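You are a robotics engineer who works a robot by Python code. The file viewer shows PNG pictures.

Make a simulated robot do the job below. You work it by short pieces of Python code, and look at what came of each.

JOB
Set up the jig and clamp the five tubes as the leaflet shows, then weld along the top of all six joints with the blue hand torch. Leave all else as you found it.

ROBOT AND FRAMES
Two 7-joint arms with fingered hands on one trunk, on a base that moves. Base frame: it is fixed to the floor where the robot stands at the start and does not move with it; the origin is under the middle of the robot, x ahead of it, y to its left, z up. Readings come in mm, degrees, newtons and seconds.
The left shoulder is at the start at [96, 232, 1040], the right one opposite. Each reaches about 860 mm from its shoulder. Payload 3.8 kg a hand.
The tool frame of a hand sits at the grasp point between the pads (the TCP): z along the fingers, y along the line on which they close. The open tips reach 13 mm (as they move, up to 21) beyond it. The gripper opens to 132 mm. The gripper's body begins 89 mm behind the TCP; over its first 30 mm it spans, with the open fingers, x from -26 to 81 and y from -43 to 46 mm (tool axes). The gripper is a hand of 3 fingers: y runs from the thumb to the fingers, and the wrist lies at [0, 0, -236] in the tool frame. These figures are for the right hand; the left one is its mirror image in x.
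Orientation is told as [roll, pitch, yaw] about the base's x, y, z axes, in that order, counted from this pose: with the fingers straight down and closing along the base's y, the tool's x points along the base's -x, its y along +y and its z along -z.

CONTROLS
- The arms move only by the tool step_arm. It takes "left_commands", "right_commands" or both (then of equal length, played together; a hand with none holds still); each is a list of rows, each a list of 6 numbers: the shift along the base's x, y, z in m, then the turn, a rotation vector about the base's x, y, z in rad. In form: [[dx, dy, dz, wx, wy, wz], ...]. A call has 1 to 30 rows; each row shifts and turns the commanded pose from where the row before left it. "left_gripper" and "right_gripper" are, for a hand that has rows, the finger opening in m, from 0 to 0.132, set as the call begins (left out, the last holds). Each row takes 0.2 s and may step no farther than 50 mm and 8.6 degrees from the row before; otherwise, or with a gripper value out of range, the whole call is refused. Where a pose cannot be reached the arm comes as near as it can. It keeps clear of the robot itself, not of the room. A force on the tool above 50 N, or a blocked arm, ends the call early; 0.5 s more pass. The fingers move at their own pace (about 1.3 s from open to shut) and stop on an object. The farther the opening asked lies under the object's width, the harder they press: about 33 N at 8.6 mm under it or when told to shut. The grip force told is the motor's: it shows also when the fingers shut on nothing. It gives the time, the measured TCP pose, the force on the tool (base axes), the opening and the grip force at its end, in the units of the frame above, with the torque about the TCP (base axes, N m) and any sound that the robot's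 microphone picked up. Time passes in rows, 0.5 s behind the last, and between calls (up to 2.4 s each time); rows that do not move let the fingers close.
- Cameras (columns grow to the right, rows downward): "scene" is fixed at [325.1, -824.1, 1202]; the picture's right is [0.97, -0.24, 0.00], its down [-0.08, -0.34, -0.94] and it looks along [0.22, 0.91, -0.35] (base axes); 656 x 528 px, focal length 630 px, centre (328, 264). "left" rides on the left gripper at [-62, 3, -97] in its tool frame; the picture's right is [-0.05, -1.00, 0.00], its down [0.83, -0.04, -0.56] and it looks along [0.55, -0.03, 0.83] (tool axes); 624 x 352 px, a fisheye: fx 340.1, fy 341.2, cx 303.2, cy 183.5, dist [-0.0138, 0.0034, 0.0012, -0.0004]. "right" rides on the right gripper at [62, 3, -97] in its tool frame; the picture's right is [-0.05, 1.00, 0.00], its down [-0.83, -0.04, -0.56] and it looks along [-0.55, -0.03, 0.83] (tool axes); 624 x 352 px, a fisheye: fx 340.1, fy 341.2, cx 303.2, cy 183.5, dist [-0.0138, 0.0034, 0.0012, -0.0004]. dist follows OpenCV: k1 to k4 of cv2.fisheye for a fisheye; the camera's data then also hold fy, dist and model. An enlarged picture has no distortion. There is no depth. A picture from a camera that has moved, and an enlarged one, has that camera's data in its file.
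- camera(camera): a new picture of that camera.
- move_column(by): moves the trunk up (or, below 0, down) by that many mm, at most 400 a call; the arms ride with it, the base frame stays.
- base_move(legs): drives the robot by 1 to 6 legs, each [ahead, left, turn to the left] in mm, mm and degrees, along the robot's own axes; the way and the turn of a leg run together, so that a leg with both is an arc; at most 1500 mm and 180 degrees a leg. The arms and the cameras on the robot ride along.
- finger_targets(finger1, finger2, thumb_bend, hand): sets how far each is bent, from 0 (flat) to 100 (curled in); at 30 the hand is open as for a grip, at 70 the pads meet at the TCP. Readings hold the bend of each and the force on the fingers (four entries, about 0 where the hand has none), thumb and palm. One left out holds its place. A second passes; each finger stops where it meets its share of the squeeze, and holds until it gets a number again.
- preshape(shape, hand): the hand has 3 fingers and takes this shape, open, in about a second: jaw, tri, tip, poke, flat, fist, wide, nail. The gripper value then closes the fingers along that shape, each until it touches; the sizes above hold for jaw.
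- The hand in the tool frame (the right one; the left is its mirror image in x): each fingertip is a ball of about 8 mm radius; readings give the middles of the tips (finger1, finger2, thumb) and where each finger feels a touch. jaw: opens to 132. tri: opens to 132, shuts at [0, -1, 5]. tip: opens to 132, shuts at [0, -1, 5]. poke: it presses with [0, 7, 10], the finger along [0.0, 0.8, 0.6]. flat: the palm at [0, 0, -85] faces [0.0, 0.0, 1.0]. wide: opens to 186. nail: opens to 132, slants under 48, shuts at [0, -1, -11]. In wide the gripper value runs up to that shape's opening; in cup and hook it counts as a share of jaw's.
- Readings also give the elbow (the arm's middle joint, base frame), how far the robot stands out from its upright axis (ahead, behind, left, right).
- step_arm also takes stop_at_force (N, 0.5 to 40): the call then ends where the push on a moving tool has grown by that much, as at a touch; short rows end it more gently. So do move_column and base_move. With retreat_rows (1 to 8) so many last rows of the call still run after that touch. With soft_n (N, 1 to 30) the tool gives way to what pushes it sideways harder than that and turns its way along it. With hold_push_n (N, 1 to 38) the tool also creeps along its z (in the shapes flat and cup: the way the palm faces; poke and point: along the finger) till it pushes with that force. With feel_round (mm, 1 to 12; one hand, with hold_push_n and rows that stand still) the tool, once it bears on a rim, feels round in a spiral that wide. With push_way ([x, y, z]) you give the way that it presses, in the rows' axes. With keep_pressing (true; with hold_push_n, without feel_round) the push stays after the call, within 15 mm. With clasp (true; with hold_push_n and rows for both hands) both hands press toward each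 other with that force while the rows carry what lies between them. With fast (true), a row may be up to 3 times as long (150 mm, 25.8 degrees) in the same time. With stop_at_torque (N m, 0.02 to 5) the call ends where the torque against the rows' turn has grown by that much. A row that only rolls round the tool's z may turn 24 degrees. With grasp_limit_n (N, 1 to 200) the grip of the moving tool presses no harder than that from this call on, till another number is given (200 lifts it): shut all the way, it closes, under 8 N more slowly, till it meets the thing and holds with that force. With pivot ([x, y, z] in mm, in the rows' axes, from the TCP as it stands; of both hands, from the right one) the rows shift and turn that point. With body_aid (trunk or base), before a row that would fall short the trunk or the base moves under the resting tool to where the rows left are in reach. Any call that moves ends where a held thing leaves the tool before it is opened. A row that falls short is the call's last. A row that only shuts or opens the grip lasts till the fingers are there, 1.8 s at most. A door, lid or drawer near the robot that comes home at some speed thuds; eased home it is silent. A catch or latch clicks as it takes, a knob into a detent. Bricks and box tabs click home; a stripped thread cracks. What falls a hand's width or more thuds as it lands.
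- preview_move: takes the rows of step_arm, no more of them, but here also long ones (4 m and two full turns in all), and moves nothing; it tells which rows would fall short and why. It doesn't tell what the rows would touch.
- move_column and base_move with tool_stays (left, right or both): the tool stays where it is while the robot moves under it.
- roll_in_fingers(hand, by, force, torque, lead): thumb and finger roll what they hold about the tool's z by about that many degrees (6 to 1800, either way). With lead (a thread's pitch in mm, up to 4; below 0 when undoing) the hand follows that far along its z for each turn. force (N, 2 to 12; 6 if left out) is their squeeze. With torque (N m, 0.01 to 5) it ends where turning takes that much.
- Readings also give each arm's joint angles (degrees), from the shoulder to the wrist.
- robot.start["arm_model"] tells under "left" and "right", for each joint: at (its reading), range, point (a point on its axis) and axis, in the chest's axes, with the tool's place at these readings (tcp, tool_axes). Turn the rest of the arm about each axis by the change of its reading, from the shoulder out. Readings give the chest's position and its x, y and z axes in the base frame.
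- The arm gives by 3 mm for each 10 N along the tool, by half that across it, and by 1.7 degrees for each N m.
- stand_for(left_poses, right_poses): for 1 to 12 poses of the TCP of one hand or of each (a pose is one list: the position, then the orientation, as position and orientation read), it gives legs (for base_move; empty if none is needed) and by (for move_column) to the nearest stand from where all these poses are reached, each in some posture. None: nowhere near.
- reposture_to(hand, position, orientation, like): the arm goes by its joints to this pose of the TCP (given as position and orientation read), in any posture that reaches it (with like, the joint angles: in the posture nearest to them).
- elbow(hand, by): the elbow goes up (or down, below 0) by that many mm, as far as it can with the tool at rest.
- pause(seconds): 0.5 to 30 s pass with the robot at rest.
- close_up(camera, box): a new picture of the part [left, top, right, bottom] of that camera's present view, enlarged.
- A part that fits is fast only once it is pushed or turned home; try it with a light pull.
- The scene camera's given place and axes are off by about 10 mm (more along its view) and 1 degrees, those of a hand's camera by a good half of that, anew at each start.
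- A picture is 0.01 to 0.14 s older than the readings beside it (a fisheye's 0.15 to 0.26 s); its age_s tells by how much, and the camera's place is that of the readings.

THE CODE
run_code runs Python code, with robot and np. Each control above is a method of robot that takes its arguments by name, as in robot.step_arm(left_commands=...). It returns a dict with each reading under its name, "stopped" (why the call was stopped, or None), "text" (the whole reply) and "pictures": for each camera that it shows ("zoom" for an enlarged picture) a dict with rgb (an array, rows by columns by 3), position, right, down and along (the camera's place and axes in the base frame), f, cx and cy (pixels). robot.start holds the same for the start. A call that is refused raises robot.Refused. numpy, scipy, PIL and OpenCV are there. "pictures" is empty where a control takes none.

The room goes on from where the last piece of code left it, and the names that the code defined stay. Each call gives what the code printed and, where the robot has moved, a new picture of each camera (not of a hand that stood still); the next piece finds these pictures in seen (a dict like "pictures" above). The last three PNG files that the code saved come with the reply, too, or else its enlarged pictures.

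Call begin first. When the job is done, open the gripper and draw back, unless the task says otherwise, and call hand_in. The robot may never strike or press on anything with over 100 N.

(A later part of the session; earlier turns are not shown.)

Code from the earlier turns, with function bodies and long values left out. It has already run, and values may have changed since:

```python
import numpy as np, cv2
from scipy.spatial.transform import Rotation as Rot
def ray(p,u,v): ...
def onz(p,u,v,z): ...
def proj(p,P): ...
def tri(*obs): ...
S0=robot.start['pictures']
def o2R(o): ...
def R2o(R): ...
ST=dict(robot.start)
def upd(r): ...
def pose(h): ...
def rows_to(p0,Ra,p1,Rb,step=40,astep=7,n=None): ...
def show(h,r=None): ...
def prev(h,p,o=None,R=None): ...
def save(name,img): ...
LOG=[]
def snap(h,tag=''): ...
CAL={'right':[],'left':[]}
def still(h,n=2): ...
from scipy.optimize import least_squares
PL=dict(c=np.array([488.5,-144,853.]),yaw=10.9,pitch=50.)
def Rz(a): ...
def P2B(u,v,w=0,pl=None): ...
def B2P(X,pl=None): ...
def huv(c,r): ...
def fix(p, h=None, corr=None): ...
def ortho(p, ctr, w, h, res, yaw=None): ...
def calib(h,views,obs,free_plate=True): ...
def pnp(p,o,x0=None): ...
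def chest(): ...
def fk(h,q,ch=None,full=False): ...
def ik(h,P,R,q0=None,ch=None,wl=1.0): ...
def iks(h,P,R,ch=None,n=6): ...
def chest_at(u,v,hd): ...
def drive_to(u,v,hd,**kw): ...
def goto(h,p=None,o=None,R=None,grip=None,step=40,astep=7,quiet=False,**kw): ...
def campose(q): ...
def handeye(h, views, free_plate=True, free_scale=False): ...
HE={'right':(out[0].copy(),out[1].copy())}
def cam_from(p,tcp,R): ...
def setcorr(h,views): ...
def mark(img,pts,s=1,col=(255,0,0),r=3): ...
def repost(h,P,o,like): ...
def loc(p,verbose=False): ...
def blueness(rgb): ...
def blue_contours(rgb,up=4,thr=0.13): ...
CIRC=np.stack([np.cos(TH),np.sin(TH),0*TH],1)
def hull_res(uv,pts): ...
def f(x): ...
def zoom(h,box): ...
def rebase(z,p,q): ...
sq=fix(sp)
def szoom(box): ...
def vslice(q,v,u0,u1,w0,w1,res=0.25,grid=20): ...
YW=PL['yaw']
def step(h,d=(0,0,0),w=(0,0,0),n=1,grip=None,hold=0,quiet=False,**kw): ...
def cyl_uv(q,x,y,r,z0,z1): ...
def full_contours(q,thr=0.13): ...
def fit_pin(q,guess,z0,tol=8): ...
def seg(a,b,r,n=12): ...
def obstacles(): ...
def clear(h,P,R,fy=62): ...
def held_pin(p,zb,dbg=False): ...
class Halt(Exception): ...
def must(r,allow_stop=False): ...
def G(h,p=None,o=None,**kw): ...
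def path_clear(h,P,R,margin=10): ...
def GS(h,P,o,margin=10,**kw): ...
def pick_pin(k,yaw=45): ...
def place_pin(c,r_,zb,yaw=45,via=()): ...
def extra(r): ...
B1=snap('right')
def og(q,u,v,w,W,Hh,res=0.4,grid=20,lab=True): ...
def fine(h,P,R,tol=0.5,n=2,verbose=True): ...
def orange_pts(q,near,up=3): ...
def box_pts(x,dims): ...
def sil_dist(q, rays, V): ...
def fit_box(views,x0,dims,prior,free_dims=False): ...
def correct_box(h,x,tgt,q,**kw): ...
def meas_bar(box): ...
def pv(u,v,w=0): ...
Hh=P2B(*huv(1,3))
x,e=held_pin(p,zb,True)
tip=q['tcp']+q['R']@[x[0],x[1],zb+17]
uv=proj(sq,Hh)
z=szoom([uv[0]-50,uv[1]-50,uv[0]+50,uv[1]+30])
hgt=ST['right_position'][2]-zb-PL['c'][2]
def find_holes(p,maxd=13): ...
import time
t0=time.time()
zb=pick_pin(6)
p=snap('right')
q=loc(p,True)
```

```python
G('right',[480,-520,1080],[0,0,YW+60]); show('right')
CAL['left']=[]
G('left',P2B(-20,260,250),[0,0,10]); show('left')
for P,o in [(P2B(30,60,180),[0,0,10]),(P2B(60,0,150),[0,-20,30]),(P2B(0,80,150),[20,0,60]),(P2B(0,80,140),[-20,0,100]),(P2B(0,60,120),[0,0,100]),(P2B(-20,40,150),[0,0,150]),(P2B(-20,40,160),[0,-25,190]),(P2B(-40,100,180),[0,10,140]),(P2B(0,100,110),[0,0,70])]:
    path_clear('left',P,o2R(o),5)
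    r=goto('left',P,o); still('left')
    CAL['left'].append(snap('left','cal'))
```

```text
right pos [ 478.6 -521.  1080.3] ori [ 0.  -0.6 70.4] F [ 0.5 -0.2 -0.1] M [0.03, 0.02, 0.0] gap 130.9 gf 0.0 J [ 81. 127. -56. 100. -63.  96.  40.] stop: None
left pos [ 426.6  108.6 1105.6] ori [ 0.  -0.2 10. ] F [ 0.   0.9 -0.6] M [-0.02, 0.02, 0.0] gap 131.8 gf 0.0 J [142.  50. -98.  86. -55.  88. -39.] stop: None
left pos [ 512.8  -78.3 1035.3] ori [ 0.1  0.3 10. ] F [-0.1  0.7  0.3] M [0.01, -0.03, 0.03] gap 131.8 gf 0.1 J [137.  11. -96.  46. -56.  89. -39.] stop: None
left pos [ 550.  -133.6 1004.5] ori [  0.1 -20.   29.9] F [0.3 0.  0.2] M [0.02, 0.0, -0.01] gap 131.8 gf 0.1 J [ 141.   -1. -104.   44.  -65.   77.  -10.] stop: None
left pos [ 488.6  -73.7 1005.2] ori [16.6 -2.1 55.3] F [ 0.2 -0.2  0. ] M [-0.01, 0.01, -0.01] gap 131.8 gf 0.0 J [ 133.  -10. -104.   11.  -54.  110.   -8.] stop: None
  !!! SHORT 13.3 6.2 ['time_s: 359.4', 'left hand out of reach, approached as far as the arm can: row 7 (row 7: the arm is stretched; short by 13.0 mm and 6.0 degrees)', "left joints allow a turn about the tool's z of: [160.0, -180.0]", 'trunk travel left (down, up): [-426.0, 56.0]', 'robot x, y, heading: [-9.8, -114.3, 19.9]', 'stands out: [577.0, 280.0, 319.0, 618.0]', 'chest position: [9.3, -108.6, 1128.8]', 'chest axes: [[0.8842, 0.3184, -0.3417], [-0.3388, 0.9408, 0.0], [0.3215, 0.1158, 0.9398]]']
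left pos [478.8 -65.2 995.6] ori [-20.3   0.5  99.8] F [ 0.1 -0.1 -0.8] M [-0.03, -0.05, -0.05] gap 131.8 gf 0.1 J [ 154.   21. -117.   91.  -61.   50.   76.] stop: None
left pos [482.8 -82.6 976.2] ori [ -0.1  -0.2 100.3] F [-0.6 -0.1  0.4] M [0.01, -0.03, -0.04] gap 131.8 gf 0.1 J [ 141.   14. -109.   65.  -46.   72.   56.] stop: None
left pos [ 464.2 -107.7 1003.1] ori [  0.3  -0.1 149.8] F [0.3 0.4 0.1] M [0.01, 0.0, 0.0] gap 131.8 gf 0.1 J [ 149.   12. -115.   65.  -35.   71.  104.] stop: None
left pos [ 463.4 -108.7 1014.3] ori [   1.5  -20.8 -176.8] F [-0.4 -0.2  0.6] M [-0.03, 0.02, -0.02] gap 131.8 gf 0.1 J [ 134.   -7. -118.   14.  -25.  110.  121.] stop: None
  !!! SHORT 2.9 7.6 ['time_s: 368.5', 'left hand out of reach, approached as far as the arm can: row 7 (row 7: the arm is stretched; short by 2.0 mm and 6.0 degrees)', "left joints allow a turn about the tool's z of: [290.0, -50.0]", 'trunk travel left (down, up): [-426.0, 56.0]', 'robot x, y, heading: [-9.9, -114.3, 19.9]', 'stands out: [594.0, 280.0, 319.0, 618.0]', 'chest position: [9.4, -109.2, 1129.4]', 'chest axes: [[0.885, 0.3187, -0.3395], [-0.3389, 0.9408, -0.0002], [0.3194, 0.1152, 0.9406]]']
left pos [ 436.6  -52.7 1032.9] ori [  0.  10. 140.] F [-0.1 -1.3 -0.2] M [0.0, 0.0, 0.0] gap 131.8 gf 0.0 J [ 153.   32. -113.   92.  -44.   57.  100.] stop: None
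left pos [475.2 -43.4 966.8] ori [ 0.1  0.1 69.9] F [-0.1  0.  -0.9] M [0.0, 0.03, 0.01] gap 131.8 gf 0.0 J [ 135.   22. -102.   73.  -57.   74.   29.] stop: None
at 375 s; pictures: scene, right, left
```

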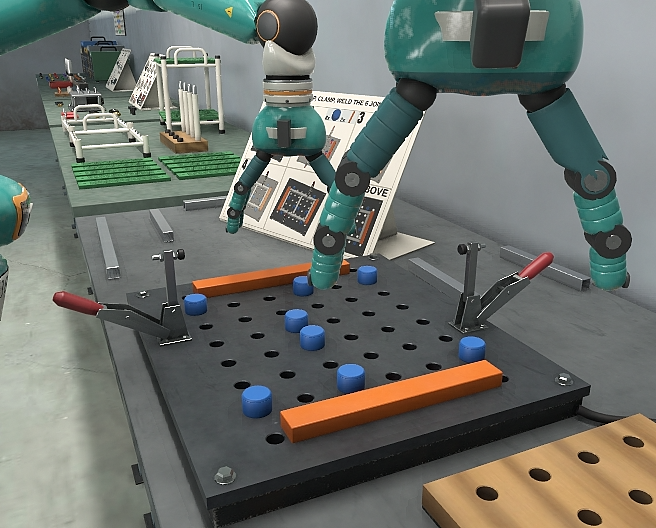

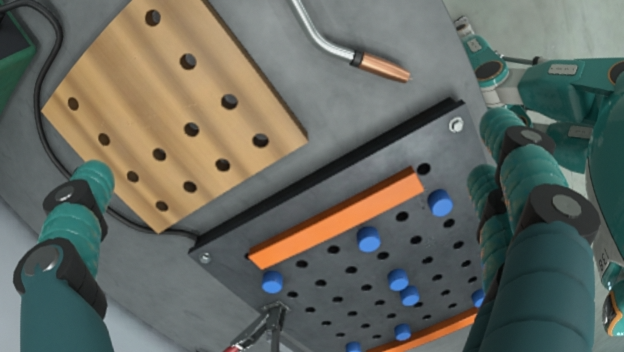

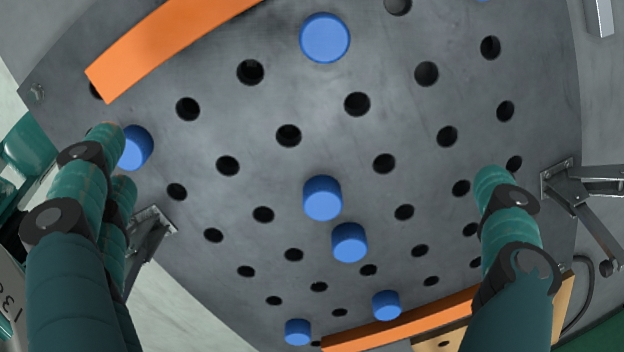

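```python
def handeye(h,views,free_plate=True,free_scale=False):
    D=[]
    for p in views:
        o=find_holes(fix(p),11)
        if len(o)<7: continue
        x,e=pnp(p,o); o=find_holes(fix(p,None,x),1.5)
        if len(o)<7: continue
        x,e=pnp(p,o,x)
        q=fix(p,None,x); c,A=campose(q)
        D.append((p,B2P(c),Rz(PL['yaw']).T@A,e,len(o),x))
    for d in D: print(round(float(d[3]),2),d[4],np.round(d[5],2).tolist())
    sg=1 if h=='right' else -1
    A0=np.array([[-0.05,sg*1,0],[-0.83*sg,-0.04,-0.56],[-0.55*sg,-0.03,0.83]]).T; U,_,Vt=np.linalg.svd(A0); A0=U@Vt
    def un(x):
        t=x[:3]; A=A0@Rot.from_rotvec(np.radians(x[3:6])).as_matrix()
        c=x[6:9] if free_plate else PL['c']; yw=x[9] if free_plate else PL['yaw']
        return t,A,c,yw,1
    def res(x):
        t,A,c,yw,s=un(x); e=[]
        for p,cp,Ap,*_ in D:
            Rt=Rz(yw)@Ap@A.T; P=c+Rz(yw)@cp*s-Rt@t
            e.append(np.r_[(P-p['tcp'])/0.7,np.degrees(Rot.from_matrix(Rt@p['R'].T).as_rotvec())/0.18])
        return np.concatenate(e+[x[6:]*1e-6])
    s=least_squares(res,np.r_[62*sg,3,-97,0,0,0,PL['c'],PL['yaw'],0])
    E=res(s.x)[:-5].reshape(-1,6)*np.array([.7]*3+[.18]*3)
    print(np.round(s.x,2).tolist()); print('res sd',np.round(E.std(0),2).tolist(),'mean',np.round(E.mean(0),2).tolist())
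    return un(s.x),E
out,E=handeye('left',CAL['left'],True)
out,E=handeye('left',CAL['left'],False)
HE['left']=(out[0].copy(),out[1].copy()); setcorr('left',CAL['left'])
```

```text
0.05 21 [0.89, -3.01, 1.93, 0.02, -0.32, 0.07]
0.07 24 [0.7, -1.26, 2.57, -0.0, -0.21, 0.14]
0.06 21 [0.14, -2.26, 1.75, 0.11, -0.21, 0.2]
0.11 23 [-0.16, -2.12, 1.31, -0.13, -0.11, 0.2]
0.1 25 [-0.63, -2.87, 1.55, -0.04, -0.27, 0.14]
0.1 23 [0.61, -2.9, 0.71, -0.13, -0.24, 0.26]
0.09 24 [0.91, -2.19, 2.79, 0.05, -0.29, 0.14]
0.08 24 [0.43, -3.39, 1.46, -0.1, -0.25, 0.18]
0.07 23 [0.02, -3.54, 1.77, -0.08, -0.16, 0.27]
[-63.94, 2.5, -95.27, -0.01, -0.27, 0.1, 492.88, -143.83, 855.85, 10.04, 0.0]
res sd [0.78, 0.74, 0.77, 0.09, 0.03, 0.09] mean [0.0, -0.0, -0.0, -0.01, -0.06, -0.0]
0.05 21 [0.89, -3.01, 1.93, 0.02, -0.32, 0.07]
0.07 24 [0.7, -1.26, 2.57, -0.0, -0.21, 0.14]
0.06 21 [0.14, -2.26, 1.75, 0.11, -0.21, 0.2]
0.11 23 [-0.16, -2.12, 1.31, -0.13, -0.11, 0.2]
0.1 25 [-0.63, -2.87, 1.55, -0.04, -0.27, 0.14]
0.1 23 [0.61, -2.9, 0.71, -0.13, -0.24, 0.26]
0.09 24 [0.91, -2.19, 2.79, 0.05, -0.29, 0.14]
0.08 24 [0.43, -3.39, 1.46, -0.1, -0.25, 0.18]
0.07 23 [0.02, -3.54, 1.77, -0.08, -0.16, 0.27]
[-64.09, 2.62, -94.24, -0.01, -0.26, 0.09, 0.0, 0.0, 0.0, 0.0, 0.0]
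res sd [0.71, 0.85, 0.79, 0.09, 0.03, 0.09] mean [-0.13, 0.23, -0.06, -0.01, -0.06, -0.0]
[0.32, -2.61, 1.76, -0.03, -0.23, 0.18] [0.75, 0.74, 0.76, 0.07, 0.05, 0.09]
at 375 s; pictures: none, as the robot has not moved
```

```python
G('left',P2B(-20,150,220),[0,0,YW+100])
G('left',P2B(-130,400,230),[0,0,YW+200]); show('left'); still('left'); T1=snap('left')
G('left',P2B(-120,650,230),[0,0,YW+200]); show('left'); still('left'); T2=snap('left')
save('a.png',np.vstack([cv2.resize(p['rgb'][::-1,::-1],None,fx=2,fy=2,interpolation=cv2.INTER_CUBIC) for p in (T1,T2)]))
```

```text
left pos [ 294.1  226.8 1085.1] ori [   0.3    0.1 -149.5] F [ 0.2  0.1 -0.2] M [-0.02, 0.01, -0.01] gap 131.8 gf 0.1 J [ 153.   81. -112.  116.  -56.   85.  156.] stop: None
left pos [ 261.4  477.9 1085.6] ori [  -0.2   -0.4 -149.8] F [ 1.1 -0.5  1. ] M [-0.01, 0.05, -0.02] gap 131.8 gf 0.0 J [ 147.   97. -117.   87.  -68.   98.  115.] stop: None
at 383 s; pictures: scene, left, a.png
```

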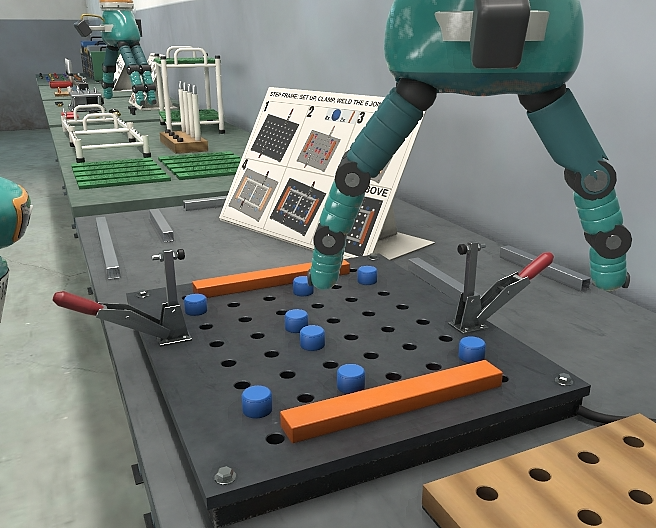

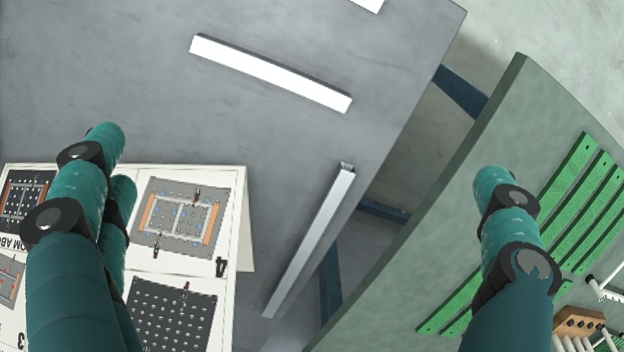

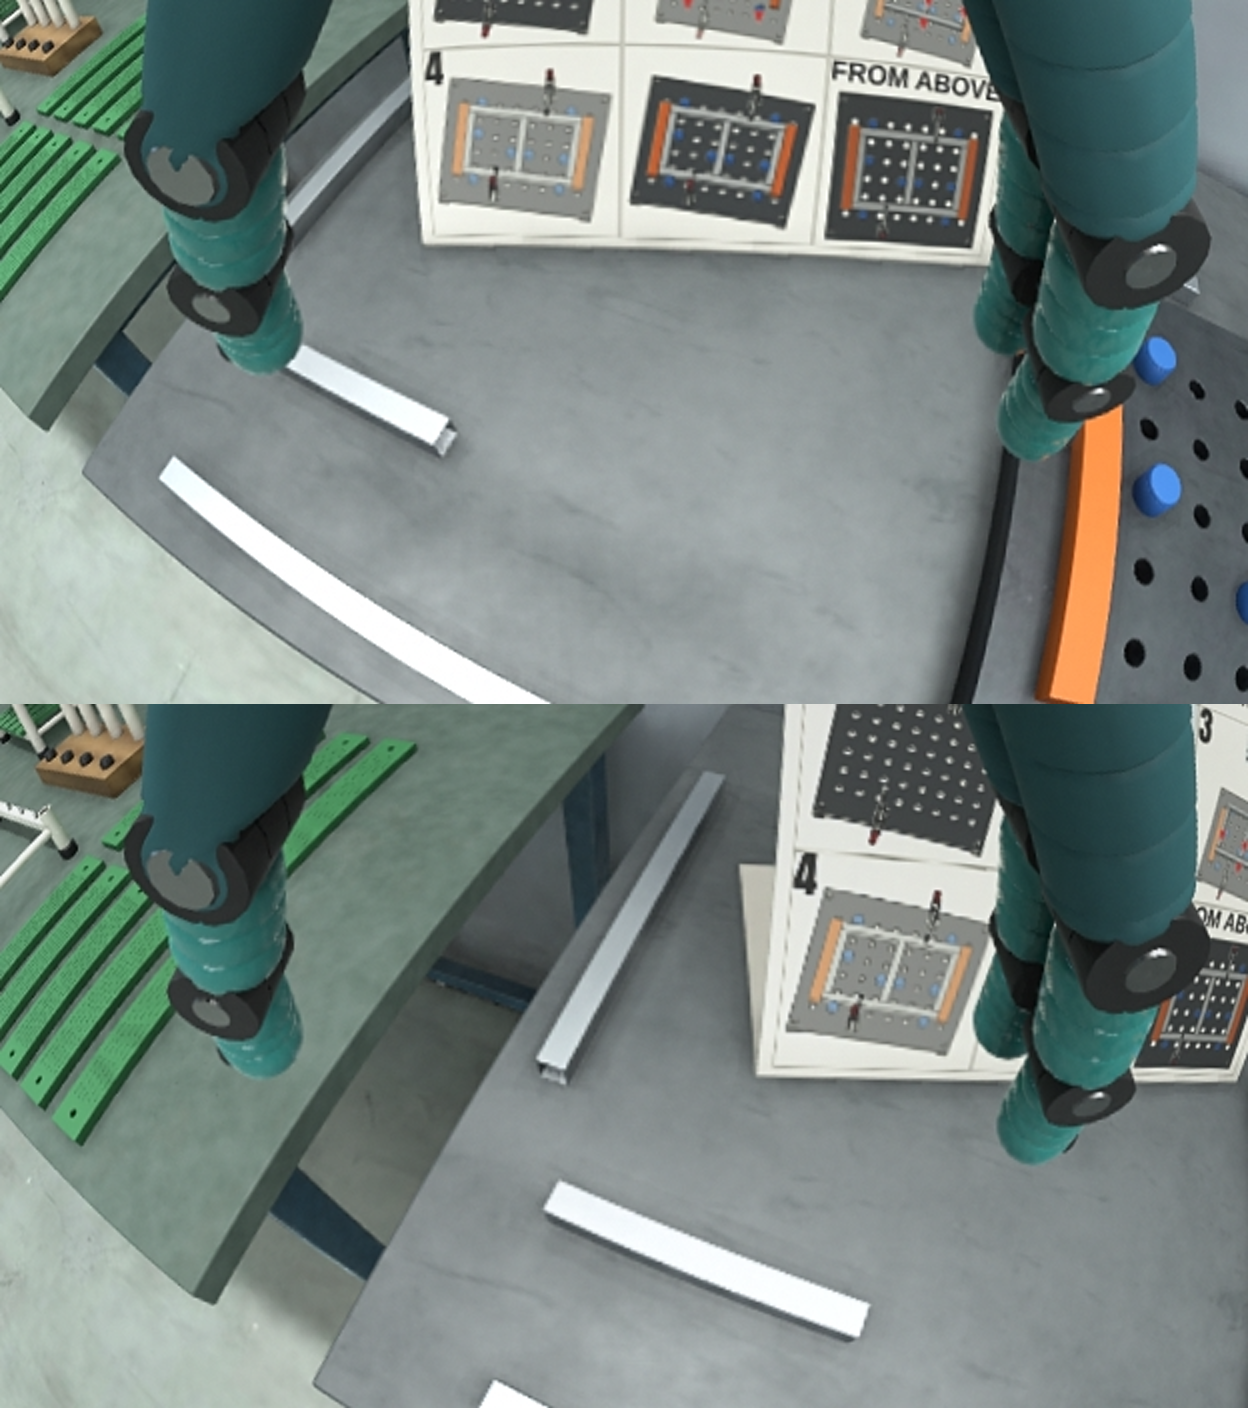

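```python
t1,t2=loc(T1,True),loc(T2,True)
def fl(x,y): return (623-(x+.5)/2+.5, 351-(y+.5)/2+.5)   # from the flipped 2x picture
def T(*obs):
    X,e=tri(*obs); return B2P(X),e
sc0=fix(S0['scene'],'scene')
print('B near corners',T((t1,*fl(447,416)),(t2,*fl(869,1305-704))),T((t1,*fl(433,445)),(t2,*fl(859,1335-704))))
print('A far corners',T((t1,*fl(174,457)),(t2,*fl(494,1381-704))))
print('table corner',T((t1,*fl(82,470)),(t2,*fl(313,1383-704)),(sc0,75.5,217)))
print('leaf BL',T((t1,*fl(422,243)),(t2,*fl(756,1076-704)),(sc0,219.5,218.5)))
L1=fix(LOG[0],'left')
print('leaf TL',[B2P(onz(sc0,268.5,87,z)) for z in (1040,1060,1080)],'TR',[B2P(onz(sc0,429,101,z)) for z in (1040,1060,1080)])
print('TL scene/ T2 edge',)
for n,(x,y) in dict(Cn1=(537,1062-704),Cn2=(565,1068-704),Cf1=(702,771-704),Cf2=(724,774-704),Bf1=(558,1182-704),Bf2=(544,1209-704),Bn1=(869,1305-704),Bn2=(859,1335-704)).items(): print(n,B2P(onz(t2,*fl(x,y),838)))
print('leaf foot',B2P(onz(t2,*fl(740,866-704),820)),B2P(onz(sc0,434.5,243,820)),'BR',B2P(onz(t1,*fl(990,266),820)))
save('a.png',np.hstack([og(t1,0,500,-17,700,600,1,50),og(t2,0,500,-17,700,600,1,50)]))
```

```text
loc 7 [0.1, 0.55, 0.62, -0.05, -0.04, 0.22] 0.08
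loc 0 [0.0, 0.0, 0.0, 0.0, 0.0, 0.0] None
B near corners (array([-74.9, 543.3, -14.6]), [1.1, 1.1]) (array([-92.2, 543.1, -18. ]), [0.0, 0.0])
A far corners (array([-182.1,  704.8,  -19.2]), [0.5, 0.5])
table corner (array([-233.8,  798.2,  -35.7]), [1.0, 1.9, 2.2])
leaf BL (array([ 44.3, 644.5, -32.6]), [1.4, 1.8, 1.7])
leaf TL [array([ 362.5, 1207.7,  185.2]), array([281.1, 974.4, 205.2]), array([199.8, 741.1, 225.2])] TR [array([573.4, 668.2, 185.2]), array([465.2, 503.6, 205.2]), array([357. , 338.9, 225.2])]
TL scene/ T2 edge
Cn1 [ -8.3 766.1 -16.8]
Cn2 [ -5.5 748.8 -16.8]
Cf1 [311.5 774.8 -16.8]
Cf2 [315.3 755.6 -16.8]
Bf1 [-71.6 721.  -16.8]
Bf2 [-88.6 721.2 -16.8]
Bn1 [-75.4 542.9 -16.8]
Bn2 [-92.5 543.4 -16.8]
leaf foot [222.2 710.9 -34.8] [372.9 319.2 -34.8] BR [197.7 246.9 -34.8]
at 383 s; pictures: a.png
```

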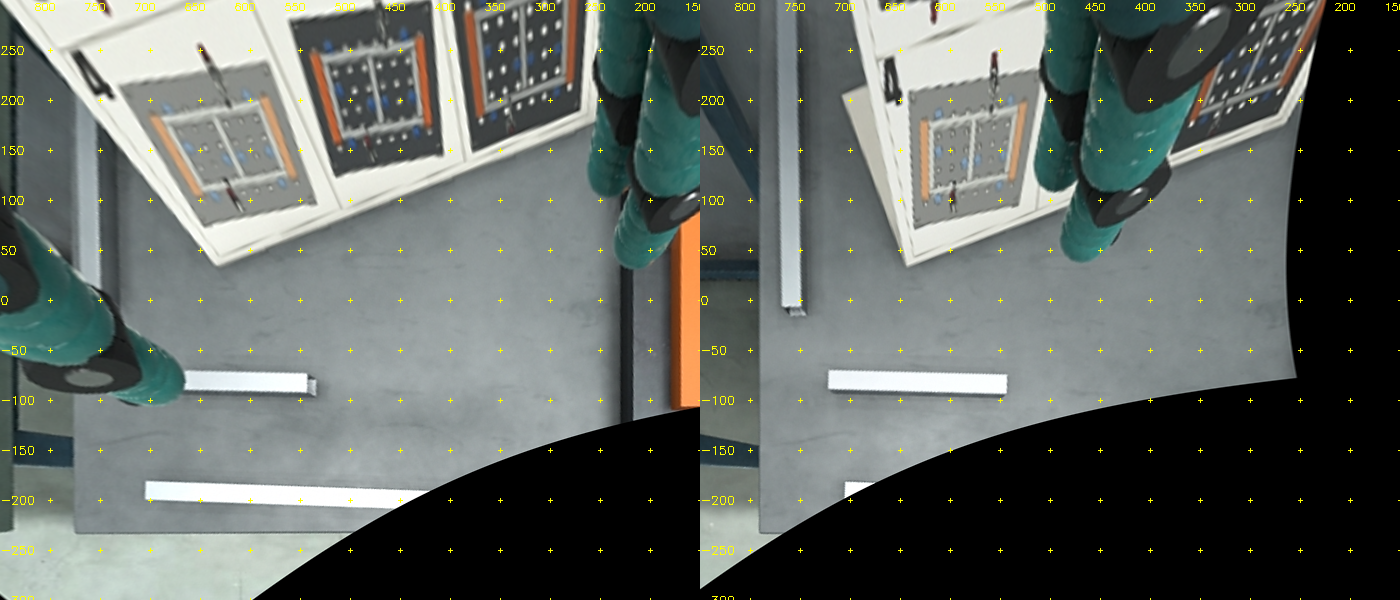

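```python
G('left',P2B(-180,420,250),[0,0,YW+180]); show('left')
drive_to(-490,470,0)
show('left'); show('right'); print(B2P(pose('left')[0]),B2P(pose('right')[0]))
G('right',P2B(-100,250,200),[0,0,YW+90]); show('right')
G('right',P2B(-190,470,150),[0,0,YW+90]); show('right'); still('right'); A1=snap('right'); a1=loc(A1,True)
save('a.png',og(a1,-150,560,-16,420,200,0.4,20))
```

```text
left pos [ 243.4  238.  1103.8] ori [   0.1    0.1 -169.9] F [-1.2  0.1 -0.6] M [0.02, -0.01, 0.0] gap 131.8 gf 0.0 J [ 150.   90. -101.  122.  -56.   93.  140.] stop: None
[[60.24844204450256, 348.34244152607357, 0.0], [0.0, 0.0, -9.844149385948539]] None [-76.5, 232.2, 9.9] [-51.2, 235.5, 1129.6]
left pos [ 239.6  535.9 1104. ] ori [   0.2   -0.1 -179.8] F [-0.3  0.  -0.5] M [0.01, -0.02, 0.03] gap 131.8 gf 0.2 J [ 150.   90. -101.  122.  -56.   93.  140.] stop: None
right pos [ 341.1 -252.3 1080. ] ori [-0.1 -0.4 60.5] F [-0.5  0.2  0.4] M [0.01, 0.01, -0.02] gap 130.9 gf 0.0 J [ 82. 127. -56. 100. -63.  96.  41.] stop: None
[-130.6  713.1  249.2] [-168.3  -80.7  225.2]
right pos [ 350.2   83.9 1056.4] ori [  0.2   0.2 100.1] F [-0.8  0.  -0.5] M [0.0, -0.01, 0.0] gap 130.9 gf 0.0 J [102.  77. -50. 120. -68. 106.  71.] stop: None
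right pos [ 222.9  285.4 1004.9] ori [-0.3  0.  99.9] F [0.1 0.4 0.2] M [0.03, 0.0, 0.03] gap 130.9 gf 0.0 J [114.  38. -62. 123. -75.  97. 112.] stop: None
loc 0 [0.0, 0.0, 0.0, 0.0, 0.0, 0.0] None
at 394 s; pictures: scene, right, left, a.png
```

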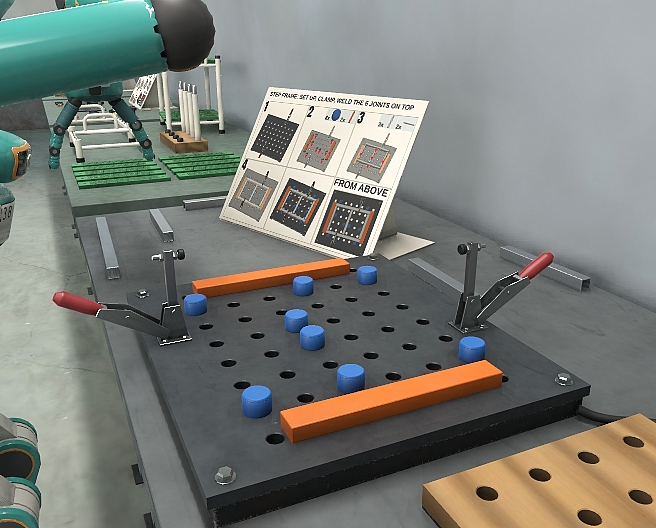

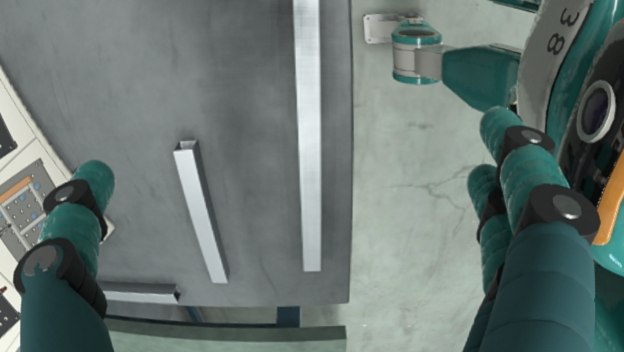

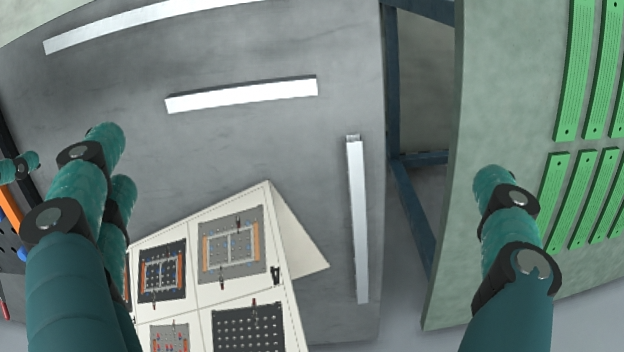

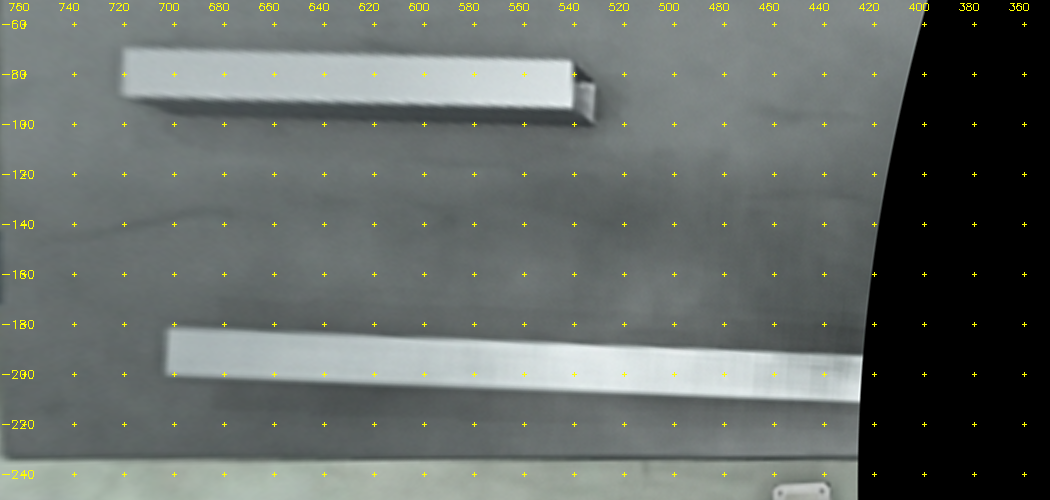

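```python
def fit_top(q,u,v,ang,L,w,win=4,name=None,span=None):
    """tube with centre (u,v), axis at ang (deg from +u), top face at height w. returns centre-line and ends"""
    res=0.25
    for it in range(2):
        im=ortho(q,P2B(u,v,w),50,L+30,res,PL['yaw']+ang); g=cv2.GaussianBlur(im.astype(np.float32).mean(2),(0,0),1.5)
        a=im.astype(np.float32); col=(a.max(2)-a.min(2))/(a.mean(2)+25); bad=(col>0.25)|(a.sum(2)==0); ny,nx=g.shape
        xs=(np.arange(nx)-(nx-1)/2)*res; S=[]
        for s_ in np.arange(-L/2+6,L/2-5,4):
            if span and not span[0]<=s_<=span[1]: continue
            y=int(round((ny-1)/2-s_/res)); 
            if bad[y-8:y+8,np.abs(xs)<13].mean()>0.02: continue
            gr=np.gradient(g[y-8:y+8].mean(0)); ww=win if it==0 else 1.8
            iL=np.where(np.abs(xs+9.6)<ww)[0]; iR=np.where(np.abs(xs-9.6)<ww)[0]
            l=iL[np.argmax(gr[iL])]; r_=iR[np.argmin(gr[iR])]
            if gr[l]>0.7 and gr[r_]<-0.7 and 17.3<xs[r_]-xs[l]<21.5: S.append((s_,-(xs[l]+xs[r_])/2,xs[r_]-xs[l]))
        S=np.array(S)
        if len(S)<5: print('few',len(S)); 
        if len(S)<5:
            if name: save(name,np.rot90(im))
            return None
        k=least_squares(lambda k:k[0]+k[1]*S[:,0]-S[:,1],[np.median(S[:,1]),0],loss='cauchy',f_scale=0.3).x
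        ca,sa=np.cos(np.radians(ang)),np.sin(np.radians(ang)); u+=-sa*k[0]; v+=ca*k[0]; ang+=np.degrees(k[1])
    gr=np.gradient(g[:,np.abs(xs+k[0])<6].mean(1)); ss=((ny-1)/2-np.arange(ny))*res; ends=[]
    for sg in (1,-1):
        I=np.where(np.abs(ss-sg*L/2)<9)[0]
        if bad[I][:,np.abs(xs)<6].mean()>0.3: ends.append(None); continue
        ends.append(float(ss[I[np.argmax(sg*gr[I])]]))
    if name:
        im=im.copy()
        for x_ in (-10,10): 
            for y in range(0,ny,20): im[y:y+3,int(round((nx-1)/2+x_/res))]=(255,0,0)
        for sg in (1,-1): im[int(round((ny-1)/2-sg*L/2/res)),::8]=(255,0,0)
        save(name,np.rot90(im))
    return dict(u=round(float(u),2),v=round(float(v),2),ang=round(float(ang),2),ends=ends,width=round(float(np.median(S[:,2])),2),n=len(S),span=(float(S[0,0]),float(S[-1,0])))
print(fit_top(a1,-197,543,87.8,320,-16))
G('left',P2B(-150,800,270),[0,0,YW+180])
o=[0,0,YW+87.8]
G('right',P2B(-197,543,90),o,grip=40); G('right',P2B(-197,543,15),o,step=25); still('right'); show('right')
q=loc(snap('right')); fa=fit_top(q,-197,543,87.8,320,-16,name='a.png'); print(fa,B2P(q['tcp']),R2o(q['R']))
```

```text
{'u': -196.99, 'v': 543.0, 'ang': 87.75, 'ends': [160.375, None], 'width': 18.75, 'n': 68, 'span': (-114.0, 154.0)}
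right pos [205.  358.4 868. ] ori [-0.2 -0.2 97.9] F [ 0.6 -0.1  0. ] M [0.03, 0.03, -0.01] gap 39.7 gf 0.0 J [106.  22. -78. 114. -95.  87. 116.] stop: None
{'u': -196.44, 'v': 542.98, 'ang': 87.82, 'ends': [163.125, None], 'width': 18.75, 'n': 51, 'span': (-46.0, 154.0)} [-195.7  544.4   13.2] [-0.2 -0.2 97.9]
at 398 s; pictures: scene, right, left, a.png
```

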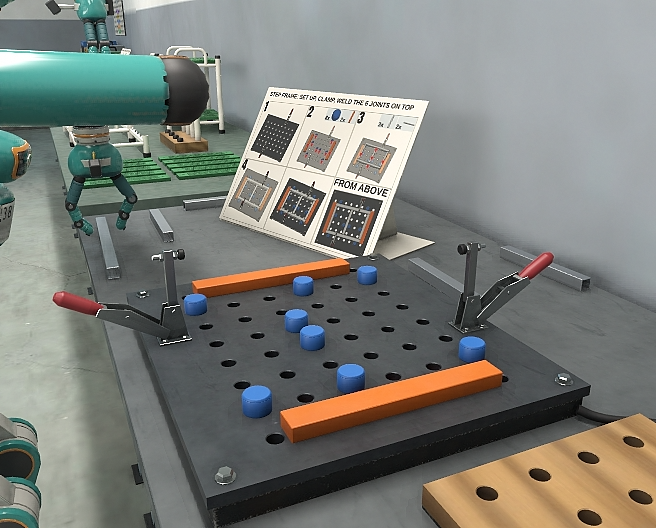

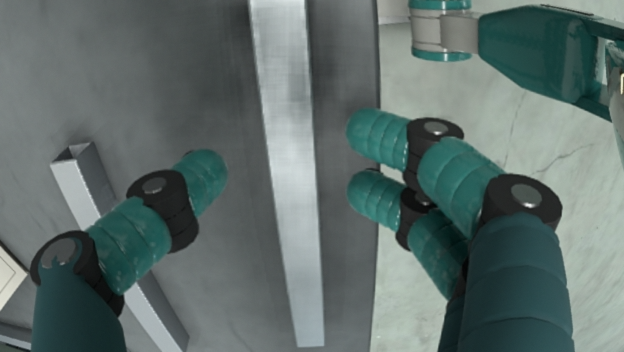

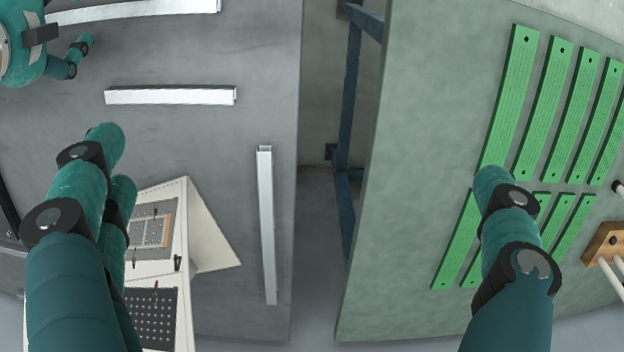

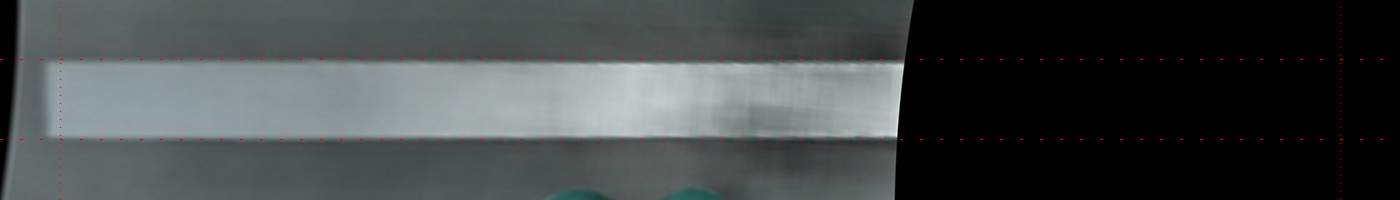

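```python
must(step('right',pv(-0.6,0,-32.5),n=8,stop_at_force=4))
step('right',n=1,grip=0,hold=2,grasp_limit_n=35); print(ST['right_fingertips'],B2P(pose('right')[0]))
AG=snap('right')
must(step('right',[0,0,15],n=3,hold=3)); print(ST['right_mean force'])
must(step('right',[0,0,110],n=6))
```

```text
right pos [202.8 357.4 834.9] ori [-0.2 -0.2 97.9] F [-0.8  1.  -1.3] M [-0.04, -0.01, 0.0] gap 39.9 gf 0.0 J [103.  21. -81. 113. -99.  85. 116.] stop: None
right pos [203.  357.3 834.7] ori [-0.2 -0.2 97.9] F [ 1.3  0.4 -0.6] M [0.0, 0.04, 0.03] gap 16.2 gf 32.7 J [103.  21. -81. 113. -99.  85. 116.] stop: None
[[11.5, 15.9, 4.1], [-12.5, 16.2, 4.7], [0.4, -13.7, 3.2]] [-197.8  543.7  -20.1]
right pos [204.5 357.5 851.3] ori [-0.2 -0.2 97.9] F [ 0.6  0.3 -2.3] M [0.01, -0.03, 0.0] gap 16.2 gf 33.5 J [104.  21. -80. 113. -97.  86. 116.] stop: None
[0.13, 0.14, -2.71]
right pos [204.6 358.8 961.2] ori [-0.2 -0.2 97.9] F [ 0.2 -0.2 -2.6] M [0.0, -0.02, 0.02] gap 16.5 gf 33.3 J [115.  25. -69. 114. -82.  93. 116.] stop: None
at 405 s; pictures: scene, right
```

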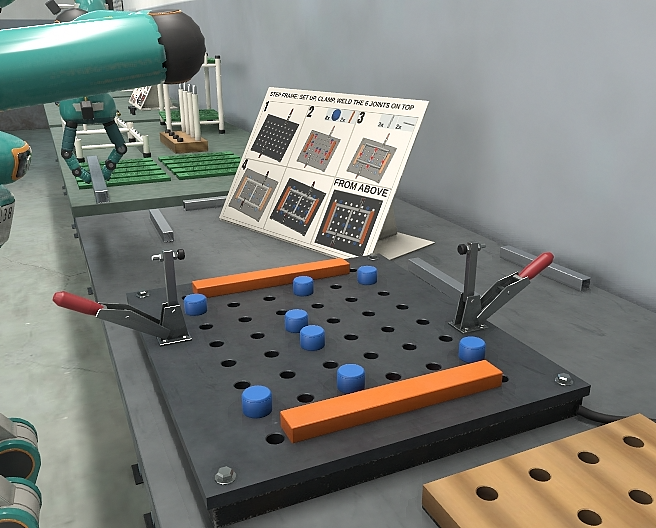

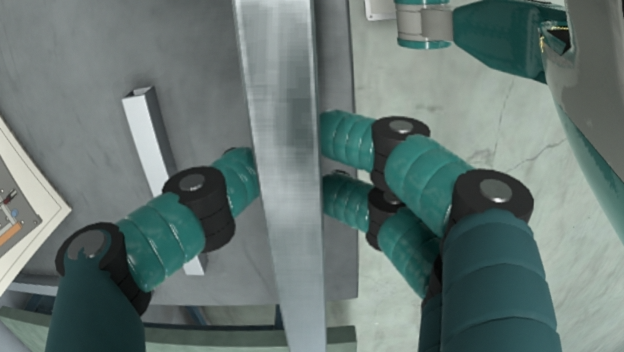

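```python
o=[0,0,YW+90]
GS('right',P2B(-60,350,100),o,step=25)
GS('right',P2B(-60,0,80),o,step=25)
GS('right',P2B(-96,0,45),o,step=12); still('right'); show('right')
p=snap('right'); q=loc(p,True); t=B2P(q['tcp']); print(t,R2o(q['R']))
fa=fit_top(q,t[0]-1,t[1],90,320,t[2]+3,name='a.png'); print(fa)
z1=szoom([240,330,345,430]); z2=szoom([175,230,280,320])
save('b.png',np.hstack([z1['rgb'],z2['rgb']]))
```

```text
right pos [ 395.9 -159.4  898.5] ori [ -0.1   0.1 100. ] F [-0.8  0.2 -2.9] M [0.04, -0.02, -0.02] gap 16.6 gf 33.0 J [ 74. 108. -66. 110. -78.  73.  22.] stop: None
loc 5 [1.9, -0.68, 0.45, -0.06, -0.05, -0.03] 0.07
[-96.4   0.2  44.2] [ -0.1   0.2 100. ]
{'u': -97.86, 'v': 0.22, 'ang': 89.73, 'ends': [None, None], 'width': 19.75, 'n': 20, 'span': (-50.0, 82.0)}
at 413 s; pictures: scene, right, a.png, b.png
```

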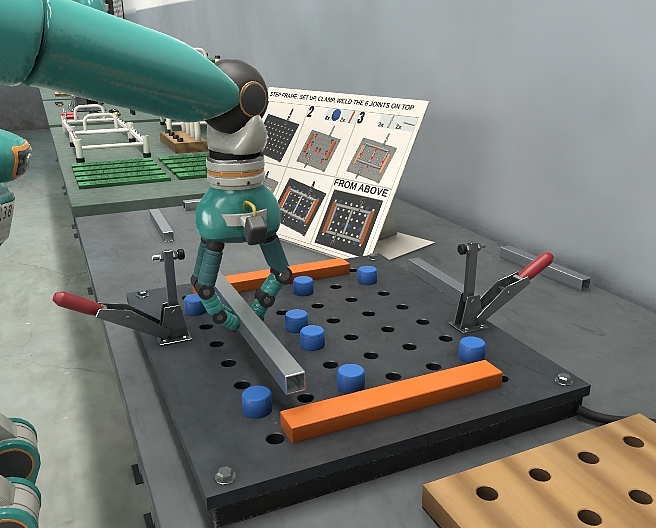

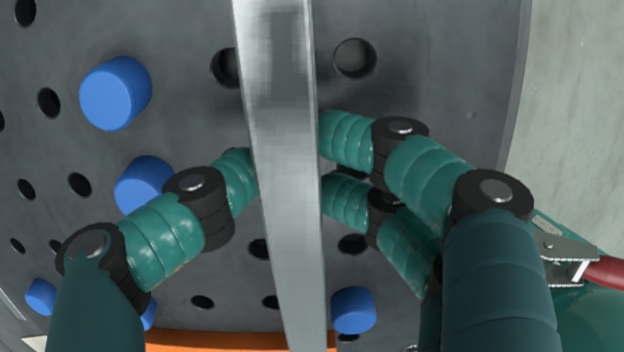

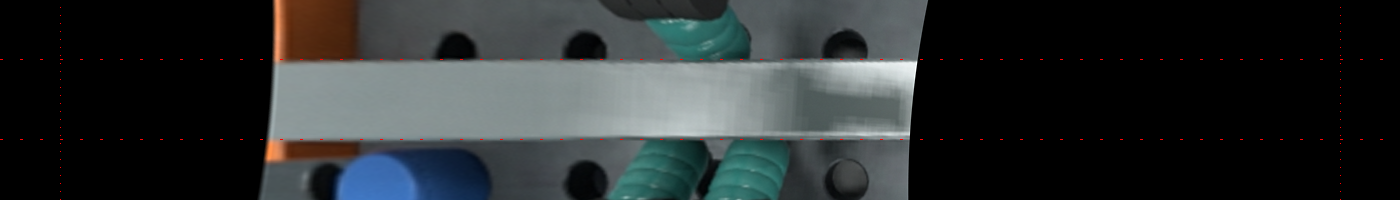

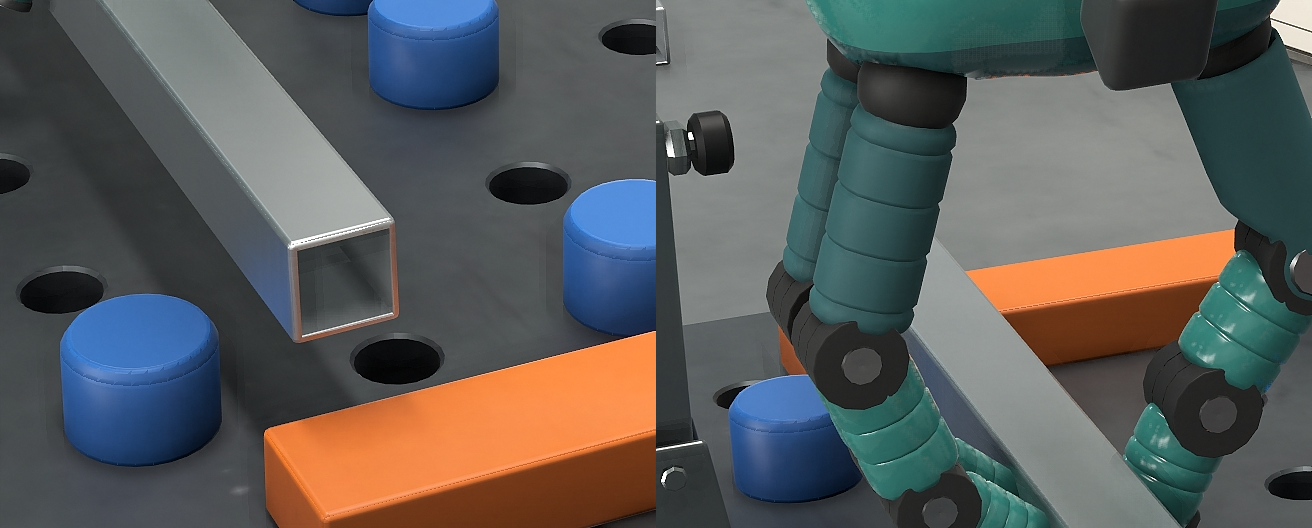

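```python
def ray_plate(q,x,y):
    o_,d=ray(q,x,y); return B2P(o_),Rz(PL['yaw']).T@d
def at(q,x,y,**k):
    o_,d=ray_plate(q,x,y); (n,val),=k.items(); i='uvw'.index(n); return o_+d*(val-o_[i])/d[i]
cx_,cy_=np.mean([[289,243],[394,217],[296,344],[400,318]],0)
uend=fa['u']-160*np.cos(np.radians(fa['ang']))
print(at(z1,cx_,cy_,u=uend),at(z1,cx_,cy_,w=t[2]-6.3))
print('bar corner',at(z1,265,429,w=17),at(z1,265,429,u=-114))
fb=fit_top(q,-97.9,0,89.8,320,t[2]+3.7,win=2.5,span=(-45,105)); print(fb)
im=ortho(q,P2B(-98,25,t[2]+3.7),40,170,0.125,PL['yaw']+90); im[::10,160-80]=(255,0,0); im[::10,160+80]=(255,0,0); save('a.png',np.rot90(im))
```

```text
[ -98.6 -161.4   43. ] [ -95.5 -153.4   37.9]
bar corner [-113.7 -160.7   17. ] [-114.  -161.6   17.6]
{'u': -97.89, 'v': -0.0, 'ang': 89.78, 'ends': [None, None], 'width': 19.5, 'n': 17, 'span': (-42.0, 82.0)}
at 413 s; pictures: a.png
```

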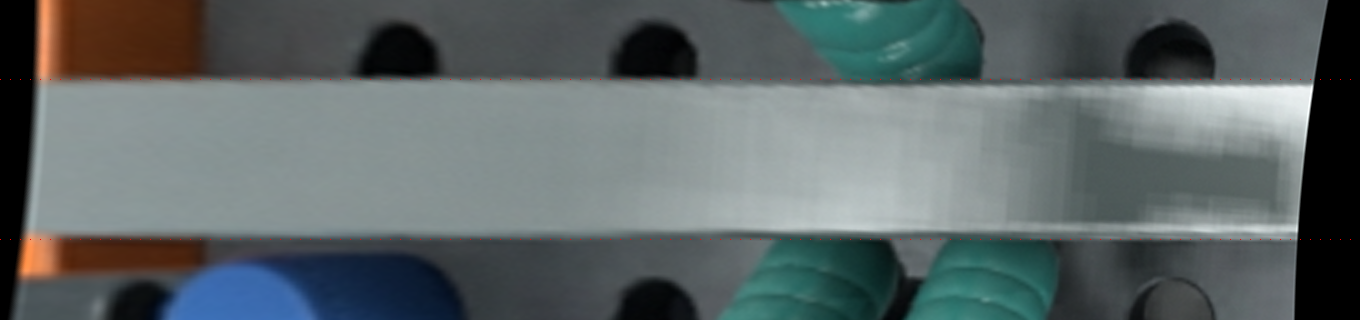

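```python
step('right',pv(0,-5,0),pv(-1,0,0.2),n=2,quiet=True)
must(step('right',[0,0,-11],n=4,stop_at_force=2))
def near_end(box=[240,330,345,430]):
    z=szoom(box); return z
q0=loc(snap('right'),True); print(B2P(q0['tcp']))
r=step('right',pv(0,10,0),n=20,stop_at_force=2)
still('right',3); show('right'); print(ST['right_mean force'])
q=loc(snap('right'),True); print(B2P(q['tcp']))
z1=szoom([240,345,345,445]); save('b.png',cv2.resize(z1['rgb'],None,fx=2,fy=2,interpolation=cv2.INTER_CUBIC))
```

```text
right pos [ 397.9 -165.   889. ] ori [-0.3  1.  99.9] F [ 0.  -0.1 -2. ] M [0.02, 0.01, -0.03] gap 16.6 gf 32.5 J [ 73. 107. -67. 110. -80.  72.  22.] stop: None
loc 5 [1.64, 0.45, 1.15, -0.15, -0.02, 0.1] 0.13
[-95.4  -4.5  35.4]
right pos [ 396.1 -159.2  889.1] ori [-0.3  1.  99.9] F [ 0.4 -0.3 -2.4] M [0.03, 0.0, -0.02] gap 15.9 gf 33.2 J [ 73. 107. -66. 111. -80.  72.  23.] stop: stopped in row 14 (right hand): the force on the tool changed by as much as was asked; the commanded pose now lies on the row's line, as far along as the tool got
right pos [ 396.1 -159.2  889.1] ori [-0.3  1.  99.9] F [-0.2 -0.7 -2.3] M [-0.03, 0.03, 0.01] gap 16.2 gf 32.9 J [ 73. 107. -66. 111. -80.  72.  23.] stop: None
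[0.08, -0.29, -2.37]
loc 4 [2.01, 0.4, -0.55, -0.16, 0.04, 0.15] 0.13
[-95.8   1.4  33.7]
at 419 s; pictures: scene, right, b.png
```

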